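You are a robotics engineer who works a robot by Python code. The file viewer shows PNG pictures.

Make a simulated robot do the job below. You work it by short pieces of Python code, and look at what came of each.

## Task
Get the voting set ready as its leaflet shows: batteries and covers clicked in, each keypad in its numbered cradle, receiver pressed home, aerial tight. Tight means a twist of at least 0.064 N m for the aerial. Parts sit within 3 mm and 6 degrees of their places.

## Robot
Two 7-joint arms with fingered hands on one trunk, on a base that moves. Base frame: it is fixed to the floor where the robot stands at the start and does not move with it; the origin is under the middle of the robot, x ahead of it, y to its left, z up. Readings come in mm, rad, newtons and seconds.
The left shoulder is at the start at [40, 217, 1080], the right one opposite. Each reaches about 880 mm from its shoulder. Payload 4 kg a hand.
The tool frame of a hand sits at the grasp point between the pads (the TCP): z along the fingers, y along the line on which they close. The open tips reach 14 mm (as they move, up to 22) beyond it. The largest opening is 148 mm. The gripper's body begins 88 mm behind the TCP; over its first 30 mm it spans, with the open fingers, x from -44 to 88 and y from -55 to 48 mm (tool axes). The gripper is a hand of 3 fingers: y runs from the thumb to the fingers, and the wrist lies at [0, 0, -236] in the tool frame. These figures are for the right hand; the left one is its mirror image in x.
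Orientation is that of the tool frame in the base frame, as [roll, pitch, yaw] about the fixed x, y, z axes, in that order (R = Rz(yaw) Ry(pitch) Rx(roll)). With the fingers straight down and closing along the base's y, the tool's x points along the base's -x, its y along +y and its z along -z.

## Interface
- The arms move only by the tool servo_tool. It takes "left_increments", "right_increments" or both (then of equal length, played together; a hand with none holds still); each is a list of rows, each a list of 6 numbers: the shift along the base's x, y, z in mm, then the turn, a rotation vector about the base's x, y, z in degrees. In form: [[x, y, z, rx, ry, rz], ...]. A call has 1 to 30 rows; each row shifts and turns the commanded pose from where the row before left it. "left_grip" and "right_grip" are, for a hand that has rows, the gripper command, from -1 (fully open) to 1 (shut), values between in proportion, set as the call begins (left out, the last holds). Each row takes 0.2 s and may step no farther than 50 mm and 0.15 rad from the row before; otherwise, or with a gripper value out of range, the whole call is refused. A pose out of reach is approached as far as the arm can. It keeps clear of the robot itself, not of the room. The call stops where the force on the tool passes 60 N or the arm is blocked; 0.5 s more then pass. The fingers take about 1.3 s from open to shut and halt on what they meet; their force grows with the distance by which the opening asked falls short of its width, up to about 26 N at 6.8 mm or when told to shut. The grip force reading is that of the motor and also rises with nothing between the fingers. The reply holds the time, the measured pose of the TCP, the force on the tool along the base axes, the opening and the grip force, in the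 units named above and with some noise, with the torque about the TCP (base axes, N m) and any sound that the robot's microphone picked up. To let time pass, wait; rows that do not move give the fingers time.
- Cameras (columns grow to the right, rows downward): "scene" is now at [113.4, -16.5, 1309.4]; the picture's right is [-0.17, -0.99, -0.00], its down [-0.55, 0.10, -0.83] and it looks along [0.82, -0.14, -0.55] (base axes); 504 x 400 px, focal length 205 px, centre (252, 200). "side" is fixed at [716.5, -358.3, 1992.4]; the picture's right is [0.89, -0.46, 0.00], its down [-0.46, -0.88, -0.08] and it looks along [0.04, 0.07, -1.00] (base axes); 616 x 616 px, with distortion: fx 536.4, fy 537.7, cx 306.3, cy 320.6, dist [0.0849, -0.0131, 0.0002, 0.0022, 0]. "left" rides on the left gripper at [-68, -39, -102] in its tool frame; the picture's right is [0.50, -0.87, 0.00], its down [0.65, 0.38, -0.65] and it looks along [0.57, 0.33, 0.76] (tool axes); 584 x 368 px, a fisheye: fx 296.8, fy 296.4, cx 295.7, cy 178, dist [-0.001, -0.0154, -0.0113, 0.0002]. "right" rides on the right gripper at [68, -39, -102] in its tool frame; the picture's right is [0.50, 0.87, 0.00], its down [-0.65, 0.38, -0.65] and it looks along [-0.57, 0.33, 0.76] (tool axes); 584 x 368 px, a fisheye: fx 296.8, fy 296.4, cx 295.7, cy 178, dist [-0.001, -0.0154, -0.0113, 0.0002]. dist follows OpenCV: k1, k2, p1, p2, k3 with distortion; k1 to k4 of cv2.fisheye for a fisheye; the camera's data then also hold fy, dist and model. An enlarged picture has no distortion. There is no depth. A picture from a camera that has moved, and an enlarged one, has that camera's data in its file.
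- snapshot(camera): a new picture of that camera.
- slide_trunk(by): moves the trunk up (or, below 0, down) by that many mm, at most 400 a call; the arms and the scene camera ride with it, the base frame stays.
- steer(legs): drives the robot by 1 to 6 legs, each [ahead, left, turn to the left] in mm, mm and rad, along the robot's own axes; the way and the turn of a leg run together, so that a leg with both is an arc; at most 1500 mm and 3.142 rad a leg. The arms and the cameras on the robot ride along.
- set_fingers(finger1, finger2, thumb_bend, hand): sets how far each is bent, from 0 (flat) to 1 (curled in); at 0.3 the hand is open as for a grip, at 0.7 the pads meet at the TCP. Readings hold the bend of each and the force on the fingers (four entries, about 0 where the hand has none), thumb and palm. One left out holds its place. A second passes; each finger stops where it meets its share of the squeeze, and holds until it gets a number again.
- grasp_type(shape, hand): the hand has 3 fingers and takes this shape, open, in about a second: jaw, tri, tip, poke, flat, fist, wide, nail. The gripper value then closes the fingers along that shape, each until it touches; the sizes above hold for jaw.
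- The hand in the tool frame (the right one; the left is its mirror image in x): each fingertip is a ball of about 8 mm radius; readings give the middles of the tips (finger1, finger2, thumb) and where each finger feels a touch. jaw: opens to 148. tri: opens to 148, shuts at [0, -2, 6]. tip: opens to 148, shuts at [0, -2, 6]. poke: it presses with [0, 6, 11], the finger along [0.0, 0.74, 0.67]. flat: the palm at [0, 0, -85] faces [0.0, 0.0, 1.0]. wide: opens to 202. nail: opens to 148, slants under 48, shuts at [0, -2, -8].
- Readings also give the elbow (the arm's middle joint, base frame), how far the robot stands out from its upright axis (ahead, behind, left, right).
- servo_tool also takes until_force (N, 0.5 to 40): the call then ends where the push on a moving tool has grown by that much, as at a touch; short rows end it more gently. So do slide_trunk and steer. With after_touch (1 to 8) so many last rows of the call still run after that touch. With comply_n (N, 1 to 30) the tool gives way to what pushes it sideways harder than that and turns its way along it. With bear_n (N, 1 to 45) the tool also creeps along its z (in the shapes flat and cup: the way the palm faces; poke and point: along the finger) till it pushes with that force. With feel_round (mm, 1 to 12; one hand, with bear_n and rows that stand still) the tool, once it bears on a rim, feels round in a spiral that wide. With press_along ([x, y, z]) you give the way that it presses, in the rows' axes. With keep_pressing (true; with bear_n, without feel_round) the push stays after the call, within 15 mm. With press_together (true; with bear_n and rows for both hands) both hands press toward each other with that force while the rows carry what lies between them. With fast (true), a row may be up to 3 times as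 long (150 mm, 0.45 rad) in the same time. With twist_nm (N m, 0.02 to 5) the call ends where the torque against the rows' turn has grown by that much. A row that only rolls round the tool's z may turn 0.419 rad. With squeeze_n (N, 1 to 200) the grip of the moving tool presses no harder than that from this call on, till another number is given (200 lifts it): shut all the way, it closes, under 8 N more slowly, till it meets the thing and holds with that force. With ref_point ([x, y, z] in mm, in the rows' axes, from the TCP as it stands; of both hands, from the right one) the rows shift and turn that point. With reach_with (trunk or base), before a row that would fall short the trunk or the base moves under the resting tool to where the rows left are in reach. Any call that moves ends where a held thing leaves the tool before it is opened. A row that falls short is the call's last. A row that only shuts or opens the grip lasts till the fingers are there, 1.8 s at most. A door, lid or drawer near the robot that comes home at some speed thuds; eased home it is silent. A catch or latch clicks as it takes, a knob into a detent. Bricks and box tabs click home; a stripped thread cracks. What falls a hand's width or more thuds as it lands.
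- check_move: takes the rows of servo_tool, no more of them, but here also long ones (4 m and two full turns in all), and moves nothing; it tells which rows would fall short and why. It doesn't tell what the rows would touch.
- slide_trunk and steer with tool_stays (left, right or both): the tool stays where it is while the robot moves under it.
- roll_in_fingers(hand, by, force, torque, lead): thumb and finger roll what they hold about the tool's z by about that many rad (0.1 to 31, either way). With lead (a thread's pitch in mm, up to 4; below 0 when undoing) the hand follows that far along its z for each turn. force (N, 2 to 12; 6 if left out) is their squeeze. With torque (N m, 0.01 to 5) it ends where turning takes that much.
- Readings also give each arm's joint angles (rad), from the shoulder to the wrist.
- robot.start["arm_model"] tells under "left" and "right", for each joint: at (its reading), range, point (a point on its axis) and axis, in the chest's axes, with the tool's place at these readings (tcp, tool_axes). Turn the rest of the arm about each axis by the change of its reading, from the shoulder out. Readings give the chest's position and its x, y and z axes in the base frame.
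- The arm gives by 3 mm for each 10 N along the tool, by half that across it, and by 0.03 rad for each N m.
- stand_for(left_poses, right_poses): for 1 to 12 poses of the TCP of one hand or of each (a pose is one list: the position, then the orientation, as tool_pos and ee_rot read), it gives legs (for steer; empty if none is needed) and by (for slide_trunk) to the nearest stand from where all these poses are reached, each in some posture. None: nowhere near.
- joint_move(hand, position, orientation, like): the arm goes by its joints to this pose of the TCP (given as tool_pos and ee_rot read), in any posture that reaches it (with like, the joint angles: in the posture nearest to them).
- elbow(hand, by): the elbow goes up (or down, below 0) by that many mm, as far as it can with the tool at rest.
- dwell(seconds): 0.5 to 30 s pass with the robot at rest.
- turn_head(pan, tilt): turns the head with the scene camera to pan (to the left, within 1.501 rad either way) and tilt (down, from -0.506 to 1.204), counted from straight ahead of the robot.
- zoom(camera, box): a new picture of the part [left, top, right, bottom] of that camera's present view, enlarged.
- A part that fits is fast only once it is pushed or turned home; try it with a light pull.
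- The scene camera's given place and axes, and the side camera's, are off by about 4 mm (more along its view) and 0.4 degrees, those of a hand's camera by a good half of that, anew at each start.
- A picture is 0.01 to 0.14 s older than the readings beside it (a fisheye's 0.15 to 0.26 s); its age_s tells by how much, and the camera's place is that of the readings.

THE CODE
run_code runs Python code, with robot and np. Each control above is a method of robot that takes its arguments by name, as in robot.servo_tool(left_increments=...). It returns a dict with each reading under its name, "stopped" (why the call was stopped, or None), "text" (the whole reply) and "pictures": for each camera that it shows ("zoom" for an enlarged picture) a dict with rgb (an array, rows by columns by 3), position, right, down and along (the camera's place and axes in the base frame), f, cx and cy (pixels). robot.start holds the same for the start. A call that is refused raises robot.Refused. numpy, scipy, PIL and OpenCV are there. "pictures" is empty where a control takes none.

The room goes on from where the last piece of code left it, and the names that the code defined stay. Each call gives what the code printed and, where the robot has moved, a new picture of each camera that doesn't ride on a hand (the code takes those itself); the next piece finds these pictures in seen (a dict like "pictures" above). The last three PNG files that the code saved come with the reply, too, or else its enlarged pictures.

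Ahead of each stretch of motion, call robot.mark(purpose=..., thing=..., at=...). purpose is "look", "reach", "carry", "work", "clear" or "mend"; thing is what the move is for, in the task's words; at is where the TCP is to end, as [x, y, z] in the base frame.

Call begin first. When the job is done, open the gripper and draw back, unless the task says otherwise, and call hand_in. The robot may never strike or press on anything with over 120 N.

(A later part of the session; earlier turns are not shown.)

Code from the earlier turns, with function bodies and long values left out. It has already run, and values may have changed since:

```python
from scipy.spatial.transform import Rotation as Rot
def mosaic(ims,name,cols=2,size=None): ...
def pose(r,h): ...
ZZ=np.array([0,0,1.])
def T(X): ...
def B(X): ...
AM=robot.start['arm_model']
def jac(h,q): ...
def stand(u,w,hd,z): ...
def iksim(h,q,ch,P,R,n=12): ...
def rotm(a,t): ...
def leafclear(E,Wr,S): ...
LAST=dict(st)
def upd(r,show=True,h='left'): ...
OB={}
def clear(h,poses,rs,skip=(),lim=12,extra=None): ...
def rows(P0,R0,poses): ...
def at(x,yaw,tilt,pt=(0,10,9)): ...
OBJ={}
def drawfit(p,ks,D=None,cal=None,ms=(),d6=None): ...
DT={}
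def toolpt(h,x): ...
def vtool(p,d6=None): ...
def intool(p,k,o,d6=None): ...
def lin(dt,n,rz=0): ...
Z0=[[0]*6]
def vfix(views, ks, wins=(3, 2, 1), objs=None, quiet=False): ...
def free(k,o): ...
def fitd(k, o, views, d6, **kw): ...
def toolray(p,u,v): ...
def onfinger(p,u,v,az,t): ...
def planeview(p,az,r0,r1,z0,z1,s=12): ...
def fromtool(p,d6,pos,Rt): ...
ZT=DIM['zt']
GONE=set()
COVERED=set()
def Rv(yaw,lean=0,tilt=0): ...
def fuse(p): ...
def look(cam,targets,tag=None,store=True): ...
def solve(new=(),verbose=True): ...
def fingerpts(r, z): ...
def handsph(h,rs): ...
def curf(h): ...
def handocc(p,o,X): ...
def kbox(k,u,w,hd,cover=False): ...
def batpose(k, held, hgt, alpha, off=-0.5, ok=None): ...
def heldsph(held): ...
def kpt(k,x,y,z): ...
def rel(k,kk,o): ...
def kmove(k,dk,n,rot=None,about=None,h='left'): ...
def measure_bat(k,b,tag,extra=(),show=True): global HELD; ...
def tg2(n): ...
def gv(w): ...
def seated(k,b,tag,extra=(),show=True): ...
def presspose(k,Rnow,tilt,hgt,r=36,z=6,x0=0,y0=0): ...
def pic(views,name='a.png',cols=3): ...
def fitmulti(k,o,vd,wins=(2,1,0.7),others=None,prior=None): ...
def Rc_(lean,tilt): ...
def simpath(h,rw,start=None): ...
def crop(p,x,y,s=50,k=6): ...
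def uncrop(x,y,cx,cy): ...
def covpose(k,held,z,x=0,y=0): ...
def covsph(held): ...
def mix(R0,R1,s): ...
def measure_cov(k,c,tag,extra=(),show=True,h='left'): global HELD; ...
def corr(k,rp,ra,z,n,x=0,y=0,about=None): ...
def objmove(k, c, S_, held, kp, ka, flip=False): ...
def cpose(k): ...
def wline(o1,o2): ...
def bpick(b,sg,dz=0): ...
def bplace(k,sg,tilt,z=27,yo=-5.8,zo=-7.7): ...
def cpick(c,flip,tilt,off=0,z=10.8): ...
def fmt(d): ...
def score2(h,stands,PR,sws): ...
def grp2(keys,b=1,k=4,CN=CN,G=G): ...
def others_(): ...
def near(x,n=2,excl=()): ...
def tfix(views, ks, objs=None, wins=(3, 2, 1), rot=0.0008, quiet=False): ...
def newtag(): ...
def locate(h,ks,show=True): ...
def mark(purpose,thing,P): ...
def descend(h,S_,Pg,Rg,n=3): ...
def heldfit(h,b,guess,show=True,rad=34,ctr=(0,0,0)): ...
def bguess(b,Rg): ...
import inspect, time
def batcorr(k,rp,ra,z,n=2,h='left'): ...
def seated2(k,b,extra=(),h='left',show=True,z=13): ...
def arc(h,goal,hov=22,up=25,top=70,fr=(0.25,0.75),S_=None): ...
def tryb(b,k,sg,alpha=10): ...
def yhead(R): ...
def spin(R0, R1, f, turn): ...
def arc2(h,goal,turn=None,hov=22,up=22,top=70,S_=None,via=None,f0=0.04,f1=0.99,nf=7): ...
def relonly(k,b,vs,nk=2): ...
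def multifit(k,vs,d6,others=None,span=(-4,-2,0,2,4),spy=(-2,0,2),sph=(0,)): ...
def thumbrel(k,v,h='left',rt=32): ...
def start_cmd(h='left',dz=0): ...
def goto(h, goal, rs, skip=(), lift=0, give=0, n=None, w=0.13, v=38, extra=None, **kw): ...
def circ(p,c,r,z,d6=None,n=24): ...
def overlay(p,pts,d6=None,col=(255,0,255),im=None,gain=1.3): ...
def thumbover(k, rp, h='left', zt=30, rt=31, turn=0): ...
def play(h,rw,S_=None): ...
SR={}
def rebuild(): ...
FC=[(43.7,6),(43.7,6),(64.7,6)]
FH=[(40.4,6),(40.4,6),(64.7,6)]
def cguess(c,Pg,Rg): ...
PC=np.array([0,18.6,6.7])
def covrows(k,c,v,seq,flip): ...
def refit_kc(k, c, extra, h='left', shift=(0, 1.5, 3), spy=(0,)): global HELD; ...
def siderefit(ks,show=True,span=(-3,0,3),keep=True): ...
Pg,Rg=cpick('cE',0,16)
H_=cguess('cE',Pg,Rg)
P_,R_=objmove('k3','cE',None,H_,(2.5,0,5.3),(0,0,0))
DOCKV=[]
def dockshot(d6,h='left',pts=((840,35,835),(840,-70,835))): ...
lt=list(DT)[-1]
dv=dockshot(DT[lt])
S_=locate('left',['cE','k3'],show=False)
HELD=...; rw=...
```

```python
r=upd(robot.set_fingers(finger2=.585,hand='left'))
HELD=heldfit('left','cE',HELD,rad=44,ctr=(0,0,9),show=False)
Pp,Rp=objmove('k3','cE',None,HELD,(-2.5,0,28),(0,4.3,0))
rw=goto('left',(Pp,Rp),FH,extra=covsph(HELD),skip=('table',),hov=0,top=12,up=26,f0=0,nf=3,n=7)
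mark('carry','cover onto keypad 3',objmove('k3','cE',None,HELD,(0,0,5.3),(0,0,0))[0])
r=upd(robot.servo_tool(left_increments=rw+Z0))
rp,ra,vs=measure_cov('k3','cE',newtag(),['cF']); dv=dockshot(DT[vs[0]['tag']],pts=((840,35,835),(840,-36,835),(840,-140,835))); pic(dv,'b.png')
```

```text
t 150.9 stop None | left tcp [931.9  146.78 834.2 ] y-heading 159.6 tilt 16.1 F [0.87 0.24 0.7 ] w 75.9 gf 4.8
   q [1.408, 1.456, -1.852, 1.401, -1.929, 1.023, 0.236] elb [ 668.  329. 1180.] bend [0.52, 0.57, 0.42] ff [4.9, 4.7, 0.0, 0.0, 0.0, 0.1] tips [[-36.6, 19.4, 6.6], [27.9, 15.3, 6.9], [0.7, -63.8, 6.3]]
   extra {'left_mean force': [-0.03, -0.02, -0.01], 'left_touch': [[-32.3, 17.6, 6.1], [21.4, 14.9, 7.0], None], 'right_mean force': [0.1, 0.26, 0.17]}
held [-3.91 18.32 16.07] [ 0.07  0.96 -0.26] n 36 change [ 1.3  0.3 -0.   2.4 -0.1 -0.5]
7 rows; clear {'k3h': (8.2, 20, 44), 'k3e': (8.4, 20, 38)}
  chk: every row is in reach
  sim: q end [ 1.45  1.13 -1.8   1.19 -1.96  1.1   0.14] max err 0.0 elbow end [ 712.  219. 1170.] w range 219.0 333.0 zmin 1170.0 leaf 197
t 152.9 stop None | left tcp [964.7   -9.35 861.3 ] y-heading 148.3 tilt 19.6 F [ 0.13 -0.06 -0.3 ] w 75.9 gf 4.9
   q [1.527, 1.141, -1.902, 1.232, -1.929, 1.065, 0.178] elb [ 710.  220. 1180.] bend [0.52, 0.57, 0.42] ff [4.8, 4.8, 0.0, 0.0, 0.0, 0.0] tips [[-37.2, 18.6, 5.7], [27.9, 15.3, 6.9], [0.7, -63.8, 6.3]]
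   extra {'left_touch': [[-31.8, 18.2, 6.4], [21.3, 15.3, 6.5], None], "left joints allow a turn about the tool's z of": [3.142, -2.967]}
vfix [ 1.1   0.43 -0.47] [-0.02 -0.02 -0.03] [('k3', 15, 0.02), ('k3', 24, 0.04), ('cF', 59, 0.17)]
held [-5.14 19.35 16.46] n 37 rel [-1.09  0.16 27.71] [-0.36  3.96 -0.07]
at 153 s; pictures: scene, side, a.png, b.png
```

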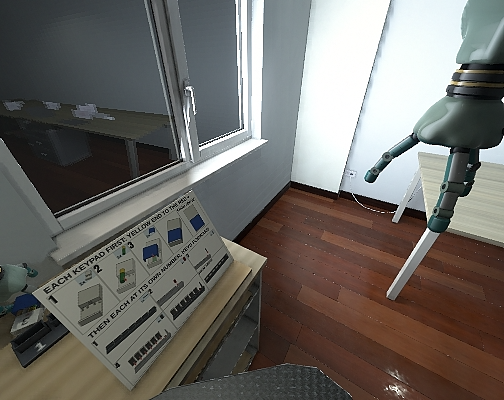

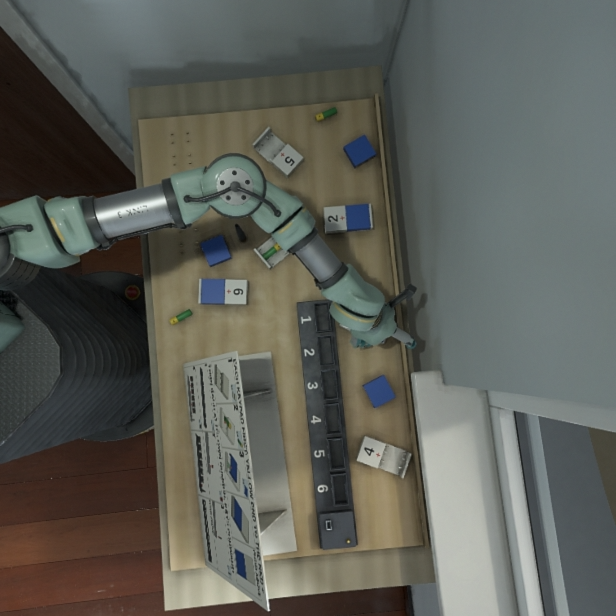

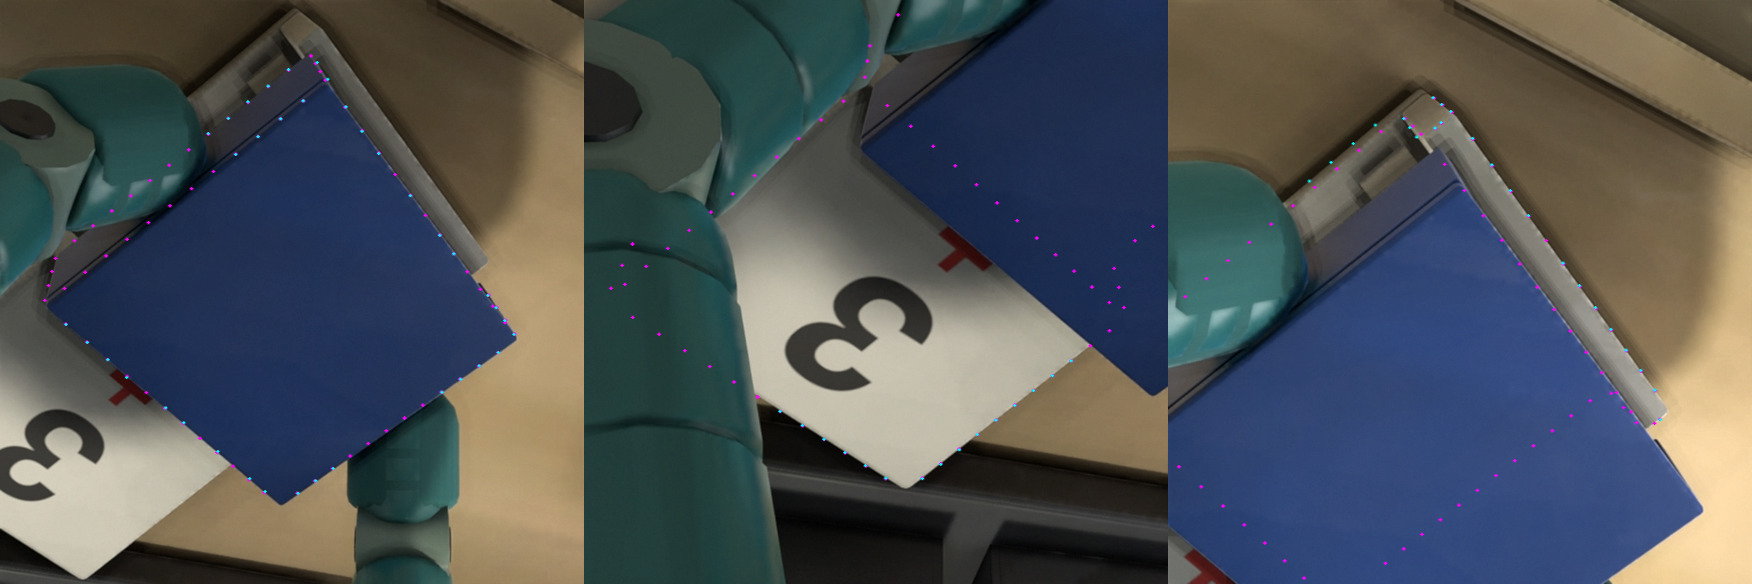

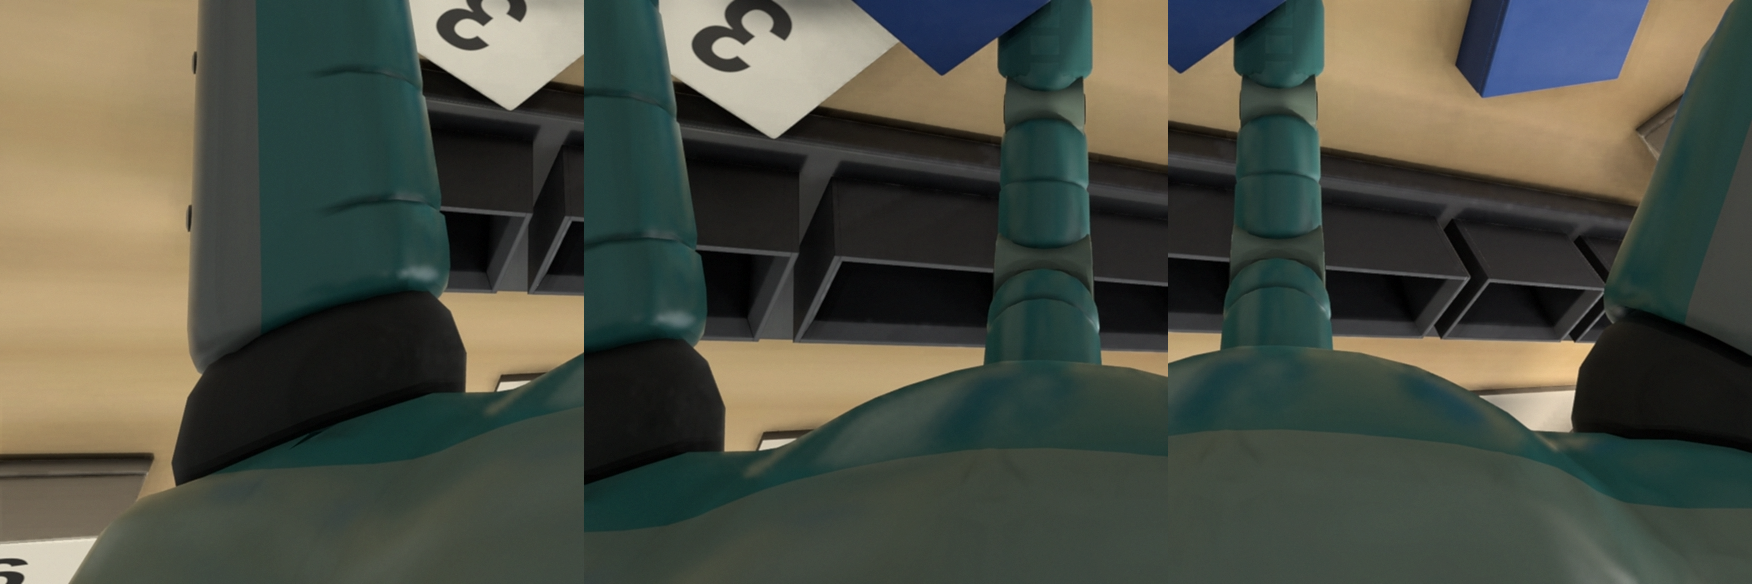

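```python
rw=covrows('k3','cE',vs[0],[(-1.7,0,25,4.4),(-1.7,0,21.8,4.4)],False); print(np.round(rw,2))
r=upd(robot.servo_tool(left_increments=rw+Z0))
rp,ra,vs=measure_cov('k3','cE',newtag(),['cF'])
ok=abs(rp[1])<1.5 and 20.3<rp[2]<23 and rp[0]<-0.3 and 3<ra[1]<6.5; print(ok)
if ok:
    rw=covrows('k3','cE',vs[0],[(0.2,0,21.7,4.2),(1.8,0,21.6,4.2),(2.4,0,18.6,4.2),(2.4,0,16,2),(2.4,0,13.6,0)],False); print(np.round(rw,2))
    mark('work','cover on keypad 3',objmove('k3','cE',None,HELD,(2.5,0,5.3),(0,0,0))[0])
    r=upd(robot.servo_tool(left_increments=rw+kmove('k3',[0,0,-12],4),until_force=9))
    rp,ra,vs=refit_kc('k3','cE',['cF'])
```

```text
[[ 0.51 -0.19 -2.61 -0.38 -0.23  0.36]
 [ 0.    0.   -3.2  -0.   -0.   -0.  ]]
t 153.8 stop None | left tcp [963.74  -7.48 856.5 ] y-heading 148.3 tilt 19.6 F [ 0.32 -0.52 -0.5 ] w 75.9 gf 5.0
   q [1.513, 1.136, -1.901, 1.225, -1.923, 1.049, 0.183] elb [ 713.  219. 1179.] bend [0.52, 0.57, 0.42] ff [4.7, 4.9, 0.0, 0.1, 0.1, 0.0] tips [[-37.2, 18.6, 5.7], [27.9, 15.3, 6.9], [0.7, -63.8, 6.3]]
   extra {'left_touch': [[-31.6, 17.6, 5.7], [21.9, 15.0, 7.2], None], "left joints allow a turn about the tool's z of": [3.142, -2.793]}
vfix [ 1.55 -0.04  0.06] [-0.03 -0.08 -0.02] [('k3', 13, 0.03), ('k3', 33, 0.1), ('cF', 53, 0.19)]
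held [-5.16 19.19 16.47] n 38 rel [-1.02  0.11 22.2 ] [-0.07  4.32 -0.21]
True
[[-0.6   1.02 -0.5  -0.04  0.23  0.05]
 [-1.03  1.22 -0.1   0.   -0.   -0.  ]
 [-0.39  0.46 -3.    0.   -0.   -0.  ]
 [ 0.53 -0.63 -3.09  1.68  1.42 -0.  ]
 [ 0.47 -0.56 -2.87  1.53  1.29  0.  ]]
t 156.3 stop None | left tcp [962.49  -7.33 835.3 ] y-heading 148.4 tilt 15.6 F [0.13 1.02 5.5 ] w 74.6 gf 3.7
   q [1.468, 1.08, -1.895, 1.112, -1.841, 1.084, 0.084] elb [ 713.  203. 1167.] bend [0.52, 0.57, 0.42] ff [4.2, 2.9, 0.0, 0.1, 0.1, 0.0] tips [[-37.6, 18.2, 5.1], [27.8, 14.0, 6.3], [0.7, -63.8, 6.3]]
   extra {'left_touch': [[-32.3, 17.2, 6.0], [20.8, 15.1, 5.9], None], "left joints allow a turn about the tool's z of": [2.967, -2.967], 'heard': 'snap'}
tfix [3.42 3.03 5.41] [-0. -0. -0.] [('cF', 38, 0.06)]
keypad [952.29   0.92 151.69] moved [-3.54 -1.66 -0.34] 43
held [-5.58 18.32 15.24] rel [-0.18  2.64  1.46] [-0.03 -0.15  0.  ]
at 156 s; pictures: scene, side, a.png
```

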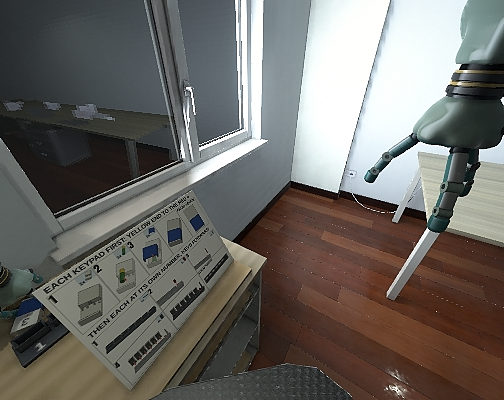

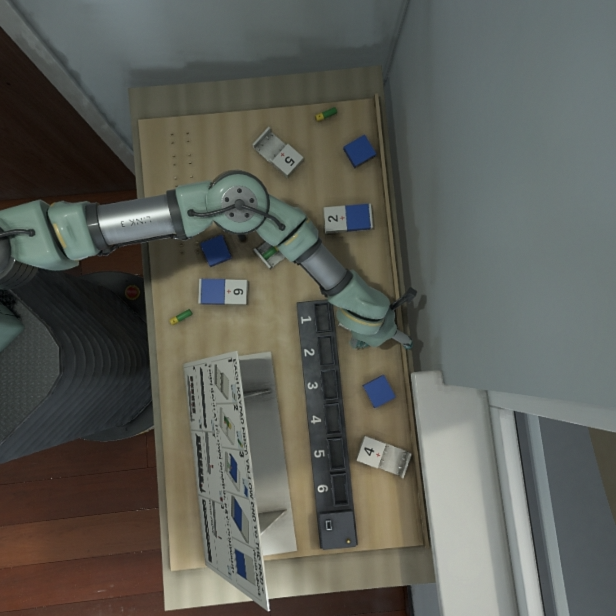

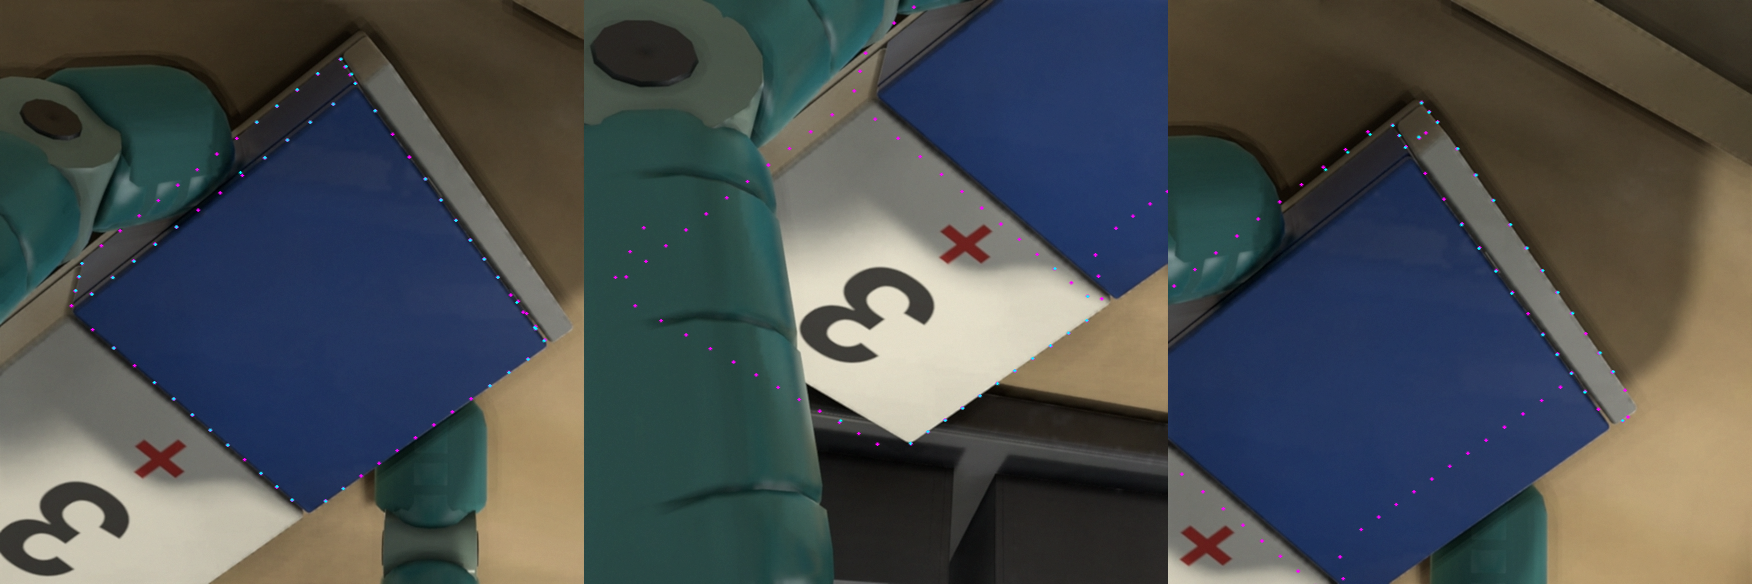

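```python
COVERED.add('k3')
OBJ['k3']=np.array([953.2,4.0,151.9]); rebuild(); print(OB['dock'])
def kpick(k,tilt=16,x=63,z=12,o=None,lean=0):
    o=OBJ[k] if o is None else o; a=np.radians(o[2]); return at((o[0]+x*np.cos(a),o[1]+x*np.sin(a),ZT+z),o[2]+lean,tilt,PC)
for o in [(953.2,4,152),(960,30,160),(962,10,170),(964,4,178),(960,50,165)]:
    for tl in (5,16): print(o,tl,clear('left',[kpick('k3',tl,o=o)],FC,skip=('k3','table'),lim=20))
for k in ('k2','k1','k5','k6','k4'):
    for ln in (0,180): print(k,ln,clear('left',[kpick(k,16,lean=ln)],FC,skip=(k,'table','b','c'),lim=20),clear('right',[kpick(k,16,lean=ln)],FC,skip=(k,'table','b','c'),lim=20))
```

```text
(array([ 828.  , -183.  ,  829.77]), array([ 40., 257.,  18.]), array([[1., 0., 0.],
       [0., 1., 0.],
       [0., 0., 1.]]))
(953.2, 4, 152) 5 {'dock': (-10.0, 0, 14)}
(953.2, 4, 152) 16 {'dock': (-13.4, 0, 14)}
(960, 30, 160) 5 {'dock': (-1.5, 0, 14), 'rail': (15.4, 0, 21)}
(960, 30, 160) 16 {'dock': (-5.2, 0, 14)}
(962, 10, 170) 5 {'dock': (4.8, 0, 14), 'rail': (12.6, 0, 21)}
(962, 10, 170) 16 {'dock': (0.5, 0, 15)}
(964, 4, 178) 5 {'dock': (11.9, 0, 14), 'rail': (10.4, 0, 21)}
(964, 4, 178) 16 {'dock': (4.9, 0, 15)}
(960, 50, 165) 5 {'dock': (0.3, 0, 14), 'rail': (14.9, 0, 21)}
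(960, 50, 165) 16 {'dock': (-3.5, 0, 14)}
k2 0 {} {}
k2 180 {'k1h': (5.9, 0, 20)} {'k1h': (5.9, 0, 20)}
k1 0 {} {}
k1 180 {'k2h': (6.3, 0, 20)} {'k2h': (6.3, 0, 20)}
k5 0 {} {}
k5 180 {} {}
k6 0 {} {}
k6 180 {} {}
k4 0 {'dock': (-3.7, 0, 14), 'sill': (24.8, 0, 21)} {'dock': (-3.7, 0, 4), 'sill': (24.8, 0, 21)}
k4 180 {'dock': (-8.4, 0, 20)} {'dock': (-8.4, 0, 20)}
at 156 s; pictures: none, as the robot has not moved
```

```python
def carrykp(k,new,h='left',give=3.0,lift=4.5,n=4):
    # light pull on the cover that also moves the keypad to new (u,w,heading)
    P0,R0=pose(LAST,h); o=OBJ[k]; c0=B([o[0],o[1],ZT]); out=[]
    for f_ in np.cumsum(np.hanning(n+2)[1:-1])/np.hanning(n+2).sum():
        Rz=rotm(ZZ,np.radians((new[2]-o[2])*f_)); out.append((c0+B([(new[0]-o[0])*f_,(new[1]-o[1])*f_,0])+Rz@(P0-c0)+[0,0,lift],Rz@R0))
    return [[0,0,float(give+lift),0,0,0]]+rows(P0+[0,0,lift],R0,out),out
new=np.array([963.0,6,175]); rw,ps=carrykp('k3',new,n=5); print(np.round(rw,1),clear('left',ps,FH,skip=('k3','table')))
c=robot.check_move(left_increments=rw); print(c['text'].split('\n')[0])
if 'every row' in c['text']:
    mark('work','cover on keypad 3: light pull, and square it to the dock',ps[-1][0])
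    r=upd(robot.servo_tool(left_increments=rw+Z0))
    OBJ['k3']=new; rebuild()
    tag=newtag(); vs,full=look('left',[('held',toolpt('left',HELD[0]+HELD[1]@[0,0,9]),60)],tag)
    o,ms=fitd('cE',fromtool(vs[0],None,*HELD),[vs[0]],np.zeros(6),wins=(4,3,2,1,0.6),prior=[5]*6,quiet=True); print(o)
    mosaic([drawfit(vs[0],{'cE':o},ms=ms),full],'a.png',cols=2)
```

```text
[[ 0.   0.   7.5  0.   0.   0. ]
 [ 1.3  0.   0.   0.   0.   1.9]
 [ 3.8  0.1  0.  -0.  -0.   5.8]
 [ 5.   0.4  0.  -0.  -0.   7.7]
 [ 3.7  0.4  0.   0.   0.   5.8]
 [ 1.2  0.2  0.  -0.   0.   1.9]] {'wall': (26.6, 4, 21)}
every row is in reach
t 158.1 stop None | left tcp [976.09   0.4  840.6 ] y-heading 171.6 tilt 15.7 F [-0.06  0.41 -1.1 ] w 76.0 gf 4.1
   q [1.485, 1.03, -1.909, 1.052, -1.946, 1.176, 0.489] elb [ 714.  180. 1170.] bend [0.51, 0.56, 0.42] ff [4.7, 4.7, 0.0, 0.0, 0.0, 0.1] tips [[-37.6, 18.2, 5.1], [26.7, 18.9, 6.0], [0.7, -63.8, 6.3]]
   extra {'left_touch': [[-32.0, 18.2, 6.2], [22.4, 19.6, 5.4], None], "left joints allow a turn about the tool's z of": [3.491, -2.618]}
[965.05  10.44 828.35 171.54  -8.49  -2.34]
at 158 s; pictures: scene, side, a.png
```

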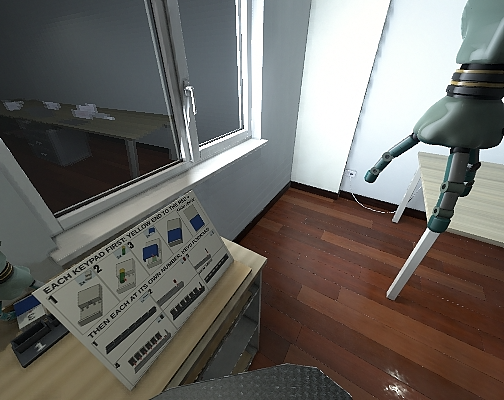

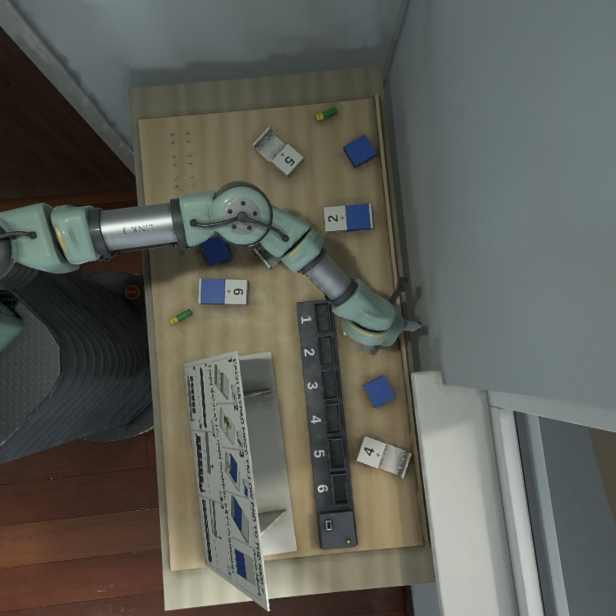

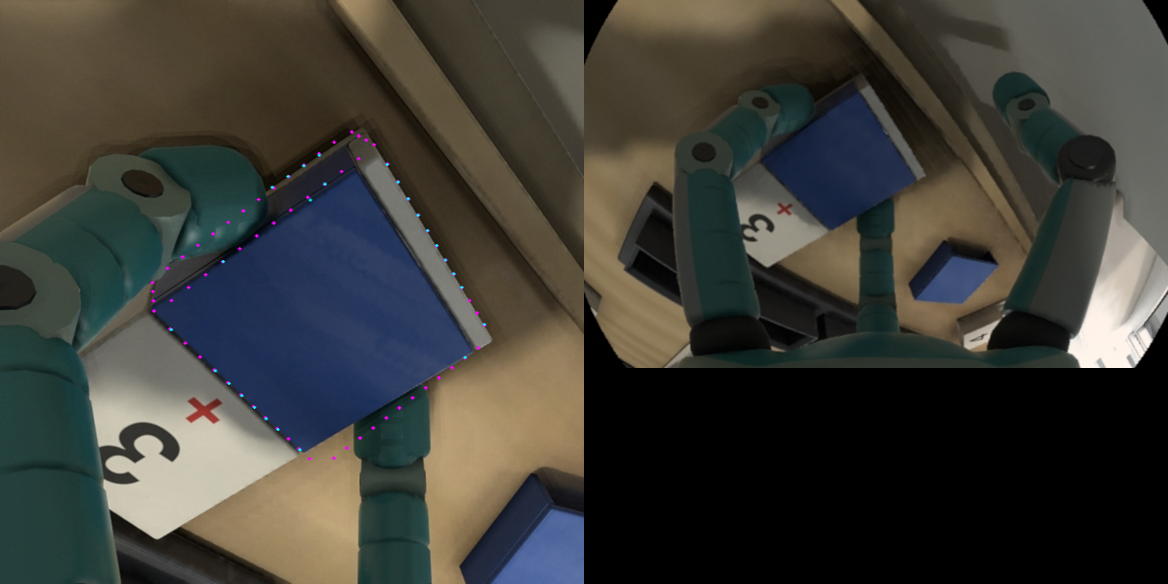

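```python
r=upd(robot.servo_tool(left_increments=lin((0,0,-4.6),1)+Z0))
print(np.array(AM['left']['range']),np.array(AM['right']['range'])); print(LAST['stands out'],LAST['trunk travel left (down, up)'],LAST['chest position'],LAST['right_joint angles'])
```

```text
t 158.7 stop None | left tcp [974.79  -0.66 837.  ] y-heading 171.6 tilt 15.7 F [0.06 0.13 1.5 ] w 76.1 gf 4.6
   q [1.477, 1.026, -1.908, 1.049, -1.944, 1.168, 0.492] elb [ 717.  182. 1167.] bend [0.51, 0.56, 0.42] ff [5.2, 4.8, 0.0, 0.1, 0.0, 0.0] tips [[-37.6, 18.2, 5.1], [26.7, 18.9, 6.0], [0.7, -63.8, 6.3]]
   extra {'left_touch': [[-32.9, 18.4, 5.6], [21.3, 17.6, 5.7], None], "left joints allow a turn about the tool's z of": [3.491, -2.618]}
[[-1.15  2.97]
 [-0.4   2.57]
 [-2.57  2.57]
 [ 0.03  2.51]
 [-2.86  2.86]
 [-2.86  2.86]
 [-3.    3.  ]] [[-1.15  2.97]
 [-0.4   2.57]
 [-2.57  2.57]
 [ 0.03  2.51]
 [-2.86  2.86]
 [-2.86  2.86]
 [-3.    3.  ]]
[621.0, 276.0, 674.0, 504.0] [-367.0, 139.0] [166.9, -35.2, 1196.3] [-0.042, 2.505, 0.241, 1.866, -1.159, 1.719, 1.412]
at 159 s; pictures: scene, side
```

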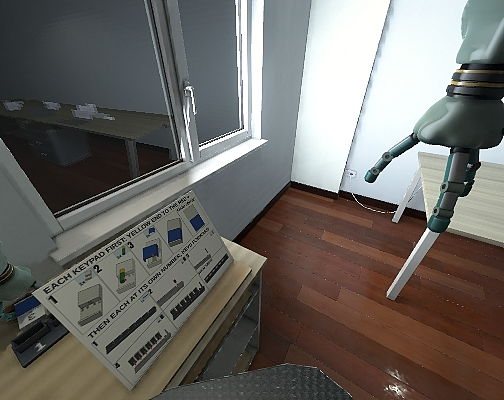

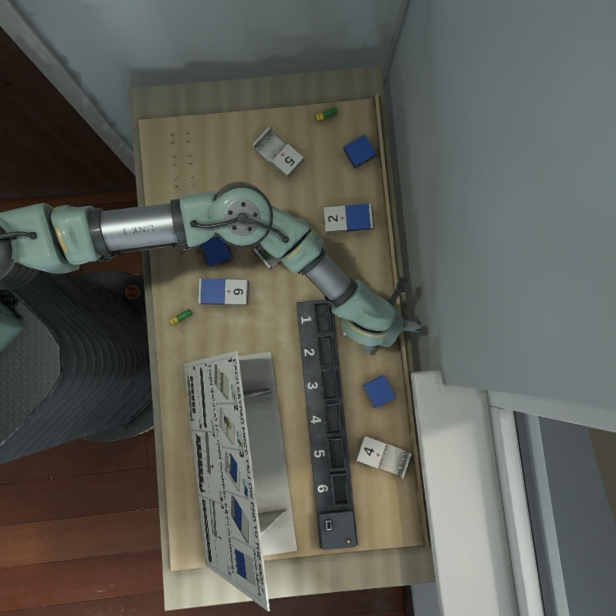

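```python
def simseq(h,st,seq,q=None,S_=None,ch0=None,show=True):
    # seq: (name,(P,R),turn or None); returns worst figures
    ch=stand(*st); q=np.array(LAST[h+'_joint angles'] if q is None else q,float)
    Pc,Rcu,J,pts=jac(h,q); P,R=ch[0]+ch[1]@Pc,ch[1]@Rcu; worst=0; ew=-1e9; lf=1e9; out=[]
    for nm,(Pg,Rg),turn in seq:
        tw=np.degrees(Rot.from_matrix(Rg@R.T).as_rotvec()[2])
        if turn is not None: tw=tw+360*round((turn-tw)/360)
        N=int(max(np.linalg.norm(Pg-P)/40,abs(tw)/10,2)); e=0; w_=-1e9; l_=1e9
        for f_ in np.arange(1,N+1)/N:
            q,ep,er,pts=iksim(h,q,ch,P+(Pg-P)*f_+[0,0,45*np.sin(np.pi*f_)**.5 if f_<1 else 0],spin(R,Rg,f_,tw),n=1); e=max(e,ep+er); w_=max(w_,pts[3,1],pts[5,1]); l_=min(l_,leafclear(pts[3][None,None],pts[5][None],pts[1][None])[0,0])
        P,R=Pg,Rg; lim=np.array(AM[h]['range']); mg=np.minimum(q-lim[:,0],lim[:,1]-q)
        if show: print('  %-6s err %.1f q'%(nm,e),q.round(2),'elb',pts[3].round(),'wmax %.0f leaf %.0f'%(w_,l_))
        out.append((nm,e,w_,l_,mg.min(),q.copy()))
    return out
Hb=lambda b,sg:(np.array([0,-6.5,-6.]),bguess(b,bpick(b,sg)[1])[1])
def cplace(k,c,flip,tilt,fk,off=0):
    H=cguess(c,*cpick(c,flip,tilt,off)); return objmove(k,c,None,H,(0,0,5.3),(0,0,0),flip=fk)
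for st in [(163,29,-48.7,1197),(163,150,-48.7,1197),(163,120,-30,1197)]:
    print(st)
    simseq('left',st,[('bF',bpick('bF',1),None),('k5b',batpose('k5',Hb('bF',1),13,10),None),('cC',cpick('cC',1,10),None),('k5c',cplace('k5','cC',1,10,True),None),('cA',cpick('cA',1,8),-100),('k1c',cplace('k1','cA',1,8,False),None)])
```

```text
(163, 29, -48.7, 1197)
  bF     err 13.3 q [ 0.73  1.36 -2.23  0.17 -0.51  1.44 -2.23] elb [ 650.  337. 1110.] wmax 484 leaf 214
  k5b    err 64.1 q [ 0.47  1.31 -2.22  0.03 -0.48  2.   -0.52] elb [ 636.  346. 1084.] wmax 498 leaf 330
  cC     err 62.2 q [ 1.09  1.17 -2.4   0.04 -0.94  1.56  1.23] elb [ 685.  261. 1102.] wmax 490 leaf 279
  k5c    err 84.9 q [ 0.66  1.28 -2.35  0.03 -0.68  1.88  1.21] elb [ 648.  328. 1086.] wmax 468 leaf 288
  cA     err 247.6 q [ 0.91  0.94 -2.32  0.03 -0.93  1.99 -0.55] elb [ 676.  204. 1040.] wmax 456 leaf 229
  k1c    err 230.6 q [ 1.13  0.9  -2.36  0.03 -1.11  1.88 -0.06] elb [ 695.  166. 1075.] wmax 238 leaf 195
(163, 150, -48.7, 1197)
  bF     err 0.0 q [ 1.41  1.53 -2.13  0.87 -1.4   1.22 -1.54] elb [ 648.  479. 1176.] wmax 493 leaf 303
  k5b    err 0.0 q [ 1.74  1.89 -2.11  1.59 -1.89  1.48  0.84] elb [ 561.  565. 1166.] wmax 565 leaf 455
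  cC     err 0.5 q [ 1.27  1.06 -2.15  0.2  -1.41  1.6   1.48] elb [ 704.  329. 1124.] wmax 561 leaf 355
  k5c    err 0.0 q [ 2.14  1.95 -2.29  1.7  -2.45  1.94  2.38] elb [ 555.  560. 1119.] wmax 560 leaf 430
  cA     err 0.0 q [ 1.75  1.41 -2.37  2.4  -2.57  1.47  1.85] elb [ 673.  441. 1191.] wmax 562 leaf 236
  k1c    err 0.0 q [ 1.84  1.35 -2.34  1.96 -2.23  1.36  1.74] elb [ 682.  422. 1204.] wmax 457 leaf 219
(163, 120, -30, 1197)
  bF     err 0.0 q [ 1.29  0.96 -1.91  0.34 -1.5   1.47 -1.84] elb [ 636.  425. 1124.] wmax 493 leaf 441
  k5b    err 0.0 q [ 1.53  1.39 -1.99  1.41 -1.72  1.4   0.81] elb [ 561.  550. 1182.] wmax 550 leaf 476
  cC     err 32.2 q [ 1.33  0.65 -1.98  0.04 -1.67  1.61  1.45] elb [ 659.  315. 1113.] wmax 546 leaf 347
  k5c    err 93.5 q [ 1.24  0.74 -2.02  0.03 -1.7   1.98  1.47] elb [ 648.  353. 1092.] wmax 435 leaf 356
  cA     err 212.6 q [ 1.23  0.22 -2.04  0.03 -1.76  1.97 -0.01] elb [ 622.  167. 1066.] wmax 410 leaf 182
  k1c    err 192.6 q [ 1.31  0.28 -2.01  0.03 -1.75  1.84  0.31] elb [ 638.  182. 1095.] wmax 182 leaf 188
at 159 s; pictures: none, as the robot has not moved
```

```python
for c,k in (('cC','k5'),('cA','k1')):
    for flip in (0,1):
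        for tl in (5,10,16):
            for rt in (64.7,45,26):
                F1=[(43.7,6),(43.7,6),(rt,6)]; Pg,Rg=cpick(c,flip,tl); a1=clear('left',[(Pg,Rg)],F1,skip=('table',c,'bF'))
                o_=[]
                for fk in (False,True):
                    P_,R_=cplace(k,c,flip,tl,fk); o_.append((round(yhead(R_)),fmt(clear('left',[(P_,R_)],F1,skip=('table',c,k+'f',k+'p','bF')))))
                print(c,'lean %d tilt %d rt %d'%(yhead(Rg),tl,rt),fmt(a1),'|',o_)
```

```text
cC lean 114 tilt 5 rt 64 {'rail': -5.0, 'wall': 0.4} | [(313, {}), (133, {'k5h': 0.9})]
cC lean 114 tilt 5 rt 45 {'rail': -5.0, 'wall': 0.4} | [(313, {}), (133, {'k5h': -8.2})]
cC lean 114 tilt 5 rt 26 {'rail': -5.0, 'wall': 0.4} | [(313, {'k5e': 5.4}), (133, {'k5h': -9.8})]
cC lean 114 tilt 10 rt 64 {'rail': -4.8, 'wall': 5.0} | [(313, {}), (133, {'k5h': 4.5})]
cC lean 114 tilt 10 rt 45 {'rail': -4.8, 'wall': 5.0} | [(313, {}), (133, {'k5h': -2.7})]
cC lean 114 tilt 10 rt 26 {'rail': -4.8, 'wall': 5.0} | [(313, {'k5e': 5.0}), (133, {'k5h': -6.0})]
cC lean 114 tilt 16 rt 64 {'rail': -4.4, 'wall': 10.7} | [(313, {}), (133, {'k5h': 10.6})]
cC lean 114 tilt 16 rt 45 {'rail': -4.4, 'wall': 10.7} | [(313, {}), (133, {'k5h': 3.8})]
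cC lean 114 tilt 16 rt 26 {'rail': -4.4, 'wall': 10.7} | [(313, {'k5e': 5.4}), (133, {'k5h': -1.4})]
cC lean 294 tilt 5 rt 64 {'rail': -9.3} | [(133, {'k5h': 0.9}), (313, {})]
cC lean 294 tilt 5 rt 45 {'rail': -9.3} | [(133, {'k5h': -8.2}), (313, {})]
cC lean 294 tilt 5 rt 26 {'rail': -9.3} | [(133, {'k5h': -9.8}), (313, {'k5e': 5.4})]
cC lean 294 tilt 10 rt 64 {'rail': -10.0} | [(133, {'k5h': 4.5}), (313, {})]
cC lean 294 tilt 10 rt 45 {'rail': -10.0} | [(133, {'k5h': -2.7}), (313, {})]
cC lean 294 tilt 10 rt 26 {'rail': -10.0} | [(133, {'k5h': -6.0}), (313, {'k5e': 5.0})]
cC lean 294 tilt 16 rt 64 {'rail': -10.4} | [(133, {'k5h': 10.6}), (313, {})]
cC lean 294 tilt 16 rt 45 {'rail': -10.4} | [(133, {'k5h': 3.8}), (313, {})]
cC lean 294 tilt 16 rt 26 {'rail': -10.4} | [(133, {'k5h': -1.4}), (313, {'k5e': 5.4})]
cA lean 16 tilt 5 rt 64 {'aerial': 28.9} | [(34, {'aerial': 28.3, 'k6h': 3.5}), (214, {'aerial': -0.3, 'k1h': 0.9})]
cA lean 16 tilt 5 rt 45 {'aerial': 28.9} | [(34, {'aerial': 28.3}), (214, {'aerial': -0.3, 'k1h': -8.2})]
cA lean 16 tilt 5 rt 26 {'aerial': 28.9} | [(34, {'aerial': 28.3, 'k1e': 5.4}), (214, {'aerial': -0.3, 'k1h': -9.8})]
cA lean 16 tilt 10 rt 64 {'aerial': 18.8} | [(34, {'aerial': 29.7, 'k6h': 7.7}), (214, {'aerial': -4.1, 'k1h': 4.5})]
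cA lean 16 tilt 10 rt 45 {'aerial': 18.8} | [(34, {'aerial': 29.7}), (214, {'aerial': -4.1, 'k1h': -2.7})]
cA lean 16 tilt 10 rt 26 {'aerial': 18.8} | [(34, {'aerial': 29.7, 'k1e': 5.0}), (214, {'aerial': -4.1, 'k1h': -6.0})]
cA lean 16 tilt 16 rt 64 {'aerial': 6.6} | [(34, {'aerial': 30.0}), (214, {'aerial': -7.9, 'k1h': 10.6})]
cA lean 16 tilt 16 rt 45 {'aerial': 6.6} | [(34, {'aerial': 30.0}), (214, {'aerial': -7.9, 'k1h': 3.8})]
cA lean 16 tilt 16 rt 26 {'aerial': 6.6} | [(34, {'aerial': 30.0, 'k1e': 5.4}), (214, {'aerial': -7.9, 'k1h': -1.4})]
cA lean 196 tilt 5 rt 64 {'aerial': -11.1, 'k6f': 11.5} | [(214, {'aerial': -0.3, 'k1h': 0.9}), (34, {'aerial': 28.3, 'k6h': 3.5})]
cA lean 196 tilt 5 rt 45 {'aerial': -10.5, 'k6f': 11.5} | [(214, {'aerial': -0.3, 'k1h': -8.2}), (34, {'aerial': 28.3})]
cA lean 196 tilt 5 rt 26 {'aerial': -13.1, 'k6f': 11.5} | [(214, {'aerial': -0.3, 'k1h': -9.8}), (34, {'aerial': 28.3, 'k1e': 5.4})]
cA lean 196 tilt 10 rt 64 {'aerial': -9.1, 'k6f': 10.5} | [(214, {'aerial': -4.1, 'k1h': 4.5}), (34, {'aerial': 29.7, 'k6h': 7.7})]
cA lean 196 tilt 10 rt 45 {'aerial': -10.6, 'k6f': 10.5} | [(214, {'aerial': -4.1, 'k1h': -2.7}), (34, {'aerial': 29.7})]
cA lean 196 tilt 10 rt 26 {'aerial': -12.0, 'k6f': 10.5} | [(214, {'aerial': -4.1, 'k1h': -6.0}), (34, {'aerial': 29.7, 'k1e': 5.0})]
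cA lean 196 tilt 16 rt 64 {'aerial': -12.8, 'k6f': 9.2} | [(214, {'aerial': -7.9, 'k1h': 10.6}), (34, {'aerial': 30.0})]
cA lean 196 tilt 16 rt 45 {'aerial': -12.0, 'k6f': 9.2} | [(214, {'aerial': -7.9, 'k1h': 3.8}), (34, {'aerial': 30.0})]
cA lean 196 tilt 16 rt 26 {'aerial': -9.6, 'k6f': 9.2} | [(214, {'aerial': -7.9, 'k1h': -1.4}), (34, {'aerial': 30.0, 'k1e': 5.4})]
at 159 s; pictures: none, as the robot has not moved
```

```python
Pn,Rn=pose(LAST,'left')
def seqB(t5=16,fk5=False): return [('cA',cpick('cA',0,9),-155),('k1c',cplace('k1','cA',0,9,False),None),('bF',bpick('bF',1),None),('k5b',batpose('k5',Hb('bF',1),13,10),None),('cC',cpick('cC',0,t5,6),None),('k5c',cplace('k5','cC',0,t5,not fk5,6),198 if fk5 else None)]
def seqD(): return [('bF',bpick('bF',1),None),('k5b',batpose('k5',Hb('bF',1),13,10),None),('cC',cpick('cC',0,16,6),None),('k1c',cplace('k1','cC',0,16,False,6),None),('cA',cpick('cA',0,8),None),('k5c',cplace('k5','cA',0,8,True),None)]
print([round(yhead(x[1][1])) for x in seqB()],[round(yhead(x[1][1])) for x in seqD()])
print('here'); simseq('left',(163,29,-48.7,1197),seqB()[:2])
t0=time.time()
for nm,sq in (('B',seqB()),('D',seqD())):
    for w_ in (90,130,170):
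        for hd in (-48.7,-62):
            for z in (1197,1270):
                o=simseq('left',(163,w_,hd,z),sq,show=False); print(nm,w_,hd,z,' | '.join('%s e%.0f w%.0f m%.2f'%(a,b,c,m) for a,b,c,l,m,q in o))
print(time.time()-t0)
```

```text
[17, 34, 108, 223, 115, 133] [108, 223, 115, 34, 17, 133]
here
  cA     err 0.0 q [ 1.47  1.87 -2.05  2.3  -2.15  1.34 -1.95] elb [ 562.  444. 1191.] wmax 444 leaf 195
  k1c    err 0.0 q [ 1.54  1.71 -1.98  1.86 -1.91  1.36 -1.96] elb [ 610.  404. 1186.] wmax 444 leaf 239
B 90 -48.7 1197 cA e0 w463 m0.20 | k1c e0 w465 m0.53 | bF e0 w493 m0.09 | k5b e0 w504 m0.33 | cC e4 w501 m0.03 | k5c e117 w561 m0.00
B 90 -48.7 1270 cA e0 w435 m0.33 | k1c e0 w440 m0.39 | bF e7 w489 m0.15 | k5b e70 w494 m0.00 | cC e71 w477 m0.04 | k5c e101 w547 m0.00
B 90 -62 1197 cA e0 w446 m0.14 | k1c e0 w449 m0.56 | bF e0 w493 m0.09 | k5b e0 w483 m0.48 | cC e4 w443 m0.02 | k5c e0 w510 m0.14
B 90 -62 1270 cA e0 w406 m0.27 | k1c e0 w423 m0.35 | bF e10 w486 m0.00 | k5b e67 w497 m0.00 | cC e71 w482 m0.00 | k5c e94 w549 m0.00
B 130 -48.7 1197 cA e0 w470 m0.20 | k1c e0 w471 m0.49 | bF e0 w514 m0.16 | k5b e0 w547 m0.32 | cC e0 w541 m0.10 | k5c e0 w535 m0.22
B 130 -48.7 1270 cA e0 w448 m0.34 | k1c e0 w445 m0.39 | bF e0 w493 m0.21 | k5b e0 w529 m0.09 | cC e9 w527 m0.12 | k5c e0 w560 m0.22
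B 130 -62 1197 cA e0 w456 m0.12 | k1c e0 w464 m0.55 | bF e0 w493 m0.24 | k5b e0 w522 m0.33 | cC e0 w515 m0.00 | k5c e0 w465 m0.00
B 130 -62 1270 cA e0 w417 m0.27 | k1c e0 w436 m0.35 | bF e0 w493 m0.00 | k5b e3 w483 m0.23 | cC e6 w474 m0.01 | k5c e0 w513 m0.23
B 170 -48.7 1197 cA e0 w479 m0.23 | k1c e0 w472 m0.47 | bF e0 w539 m0.22 | k5b e0 w581 m0.27 | cC e0 w573 m0.19 | k5c e0 w591 m0.32
B 170 -48.7 1270 cA e0 w462 m0.35 | k1c e0 w445 m0.40 | bF e0 w512 m0.27 | k5b e0 w553 m0.15 | cC e1 w549 m0.16 | k5c e0 w601 m0.13
B 170 -62 1197 cA e0 w461 m0.13 | k1c e0 w473 m0.55 | bF e0 w522 m0.31 | k5b e0 w557 m0.31 | cC e0 w550 m0.06 | k5c e0 w553 m0.03
B 170 -62 1270 cA e0 w425 m0.27 | k1c e0 w443 m0.34 | bF e0 w500 m0.00 | k5b e0 w529 m0.25 | cC e0 w522 m0.01 | k5c e0 w541 m0.00
D 90 -48.7 1197 bF e0 w493 m0.33 | k5b e0 w518 m0.45 | cC e4 w511 m0.15 | k1c e0 w456 m0.15 | cA e0 w471 m0.10 | k5c e0 w518 m0.20
D 90 -48.7 1270 bF e7 w489 m0.15 | k5b e70 w493 m0.00 | cC e71 w476 m0.01 | k1c e90 w426 m0.00 | cA e62 w437 m0.00 | k5c e182 w667 m0.00
D 90 -62 1197 bF e0 w493 m0.07 | k5b e0 w483 m0.51 | cC e4 w443 m0.03 | k1c e95 w434 m0.00 | cA e0 w216 m0.00 | k5c e0 w436 m0.00
D 90 -62 1270 bF e11 w485 m0.01 | k5b e67 w500 m0.00 | cC e70 w485 m0.01 | k1c e103 w427 m0.00 | cA e72 w416 m0.00 | k5c e160 w649 m0.00
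D 130 -48.7 1197 bF e0 w493 m0.40 | k5b e0 w550 m0.46 | cC e0 w542 m0.40 | k1c e0 w476 m0.27 | cA e0 w474 m0.19 | k5c e0 w562 m0.38
D 130 -48.7 1270 bF e0 w493 m0.45 | k5b e0 w515 m0.35 | cC e10 w513 m0.02 | k1c e107 w429 m0.00 | cA e0 w439 m0.00 | k5c e0 w539 m0.21
D 130 -62 1197 bF e0 w493 m0.22 | k5b e0 w515 m0.38 | cC e0 w507 m0.01 | k1c e0 w454 m0.68 | cA e0 w455 m0.11 | k5c e0 w535 m0.27
D 130 -62 1270 bF e0 w493 m0.00 | k5b e3 w483 m0.23 | cC e6 w474 m0.01 | k1c e551 w433 m0.00 | cA e0 w238 m0.00 | k5c e0 w436 m0.01
D 170 -48.7 1197 bF e0 w503 m0.46 | k5b e0 w579 m0.45 | cC e0 w570 m0.48 | k1c e0 w497 m0.40 | cA e0 w474 m0.22 | k5c e0 w597 m0.35
D 170 -48.7 1270 bF e0 w493 m0.54 | k5b e0 w545 m0.39 | cC e1 w541 m0.16 | k1c e0 w472 m0.43 | cA e0 w447 m0.29 | k5c e0 w580 m0.18
D 170 -62 1197 bF e0 w493 m0.31 | k5b e0 w555 m0.37 | cC e0 w547 m0.12 | k1c e0 w490 m0.22 | cA e0 w484 m0.12 | k5c e0 w550 m0.12
D 170 -62 1270 bF e0 w493 m0.00 | k5b e0 w533 m0.25 | cC e0 w526 m0.01 | k1c e0 w477 m0.07 | cA e0 w465 m0.03 | k5c e0 w547 m0.09
41.40114712715149
at 159 s; pictures: none, as the robot has not moved
```

```python
mark('clear','keypad 3',pose(LAST,'left')[0]+[0,0,25])
r=upd(robot.set_fingers(finger1=.505,finger2=.505,thumb_bend=.5,hand='left'))
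FC2=[(44.5,6),(44.5,6),(45,6)]; FH2=[(38.5,6),(38.5,6),(45,6)]
Pg,Rg=cpick('cA',0,9,z=11.8)
for via in [(0,0,0),(-20,-40,0),(-35,-60,0)]:
    rw=goto('left',(Pg,Rg),FC2,skip=('table','k3'),lift=20,top=35,up=10,f0=0.02,nf=5,hov=22,turn=-155,via=via,w=0.14)
print(np.round(rw,1))
```

```text
t 159.5 stop None | left tcp [975.29  -1.65 835.9 ] y-heading 171.6 tilt 15.7 F [-0.15  1.45  0.3 ] w 63.2 gf 0.1
   q [1.473, 1.025, -1.908, 1.049, -1.943, 1.168, 0.492] elb [ 719.  180. 1165.] bend [0.5, 0.5, 0.5] ff [0.1, 0.0, 0.1, 0.0, 0.1, 0.1] tips [[-39.5, 22.7, 6.0], [38.6, 23.4, 6.2], [0.7, -45.1, 6.1]]
   extra {'left_mean force': [0.09, -0.13, 0.33], 'right_mean force': [-0.34, -0.2, 0.08]}
23 rows; clear {'aerial': (0.4, 47, 16)}
  chk: every row is in reach
  sim: q end [ 1.51  1.92 -1.98  2.35 -2.15  1.45 -1.99] max err 0.0 elbow end [ 555.  453. 1190.] w range 183.0 454.0 zmin 1175.0 leaf 187
23 rows; clear {'aerial': (19.4, 51, 16)}
  chk: every row is in reach
  sim: q end [ 1.54  1.92 -2.    2.35 -2.16  1.47 -2.  ] max err 0.0 elbow end [ 553.  454. 1186.] w range 183.0 455.0 zmin 1175.0 leaf 164
23 rows; clear {'aerial': (27.5, 53, 16)}
  chk: every row is in reach
  sim: q end [ 1.56  1.93 -2.01  2.35 -2.16  1.48 -2.01] max err 0.0 elbow end [ 552.  455. 1184.] w range 183.0 456.0 zmin 1175.0 leaf 140
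[[  0.    0.   20.    0.    0.    0. ]
 [ -6.8   7.6  11.2   0.1   0.1  -3.8]
 [-16.3   9.    9.6   0.2   0.2  -6.5]
 [-23.2   8.4   8.4   0.2   0.3  -7.7]
 [-24.    8.    4.8   0.2   0.3  -7.7]
 [-21.2   9.7   1.    0.2   0.2  -7.7]
 [-19.5  11.1   0.    0.3   0.1  -7.7]
 [-18.4  12.    0.    0.3   0.1  -7.7]
 [-17.1  12.8   0.    0.3   0.1  -7.7]
 [-16.1  13.7   0.    0.3   0.   -7.7]
 [-14.9  14.7   0.    0.3   0.   -7.7]
 [-13.3  15.6   0.    0.3  -0.   -7.7]
 [-12.1  16.8   0.    0.3  -0.1  -7.7]
 [-11.   17.8   0.    0.3  -0.1  -7.7]
 [ -9.5  18.6   0.    0.3  -0.1  -7.7]
 [ -8.6  19.7   0.    0.2  -0.2  -7.7]
 [ -7.5  20.5   0.    0.2  -0.2  -7.7]
 [ -6.1  21.1  -0.1   0.2  -0.2  -7.7]
 [ -4.3  23.7  -1.9   0.1  -0.3  -7.7]
 [ -3.6  24.5  -4.9   0.1  -0.3  -7.7]
 [ -4.2  21.6  -8.1   0.1  -0.3  -7.7]
 [ -4.4  11.7  -9.    0.1  -0.2  -5.2]
 [ -3.2   3.5 -11.9   0.   -0.1  -1.2]]
at 160 s; pictures: scene, side
```

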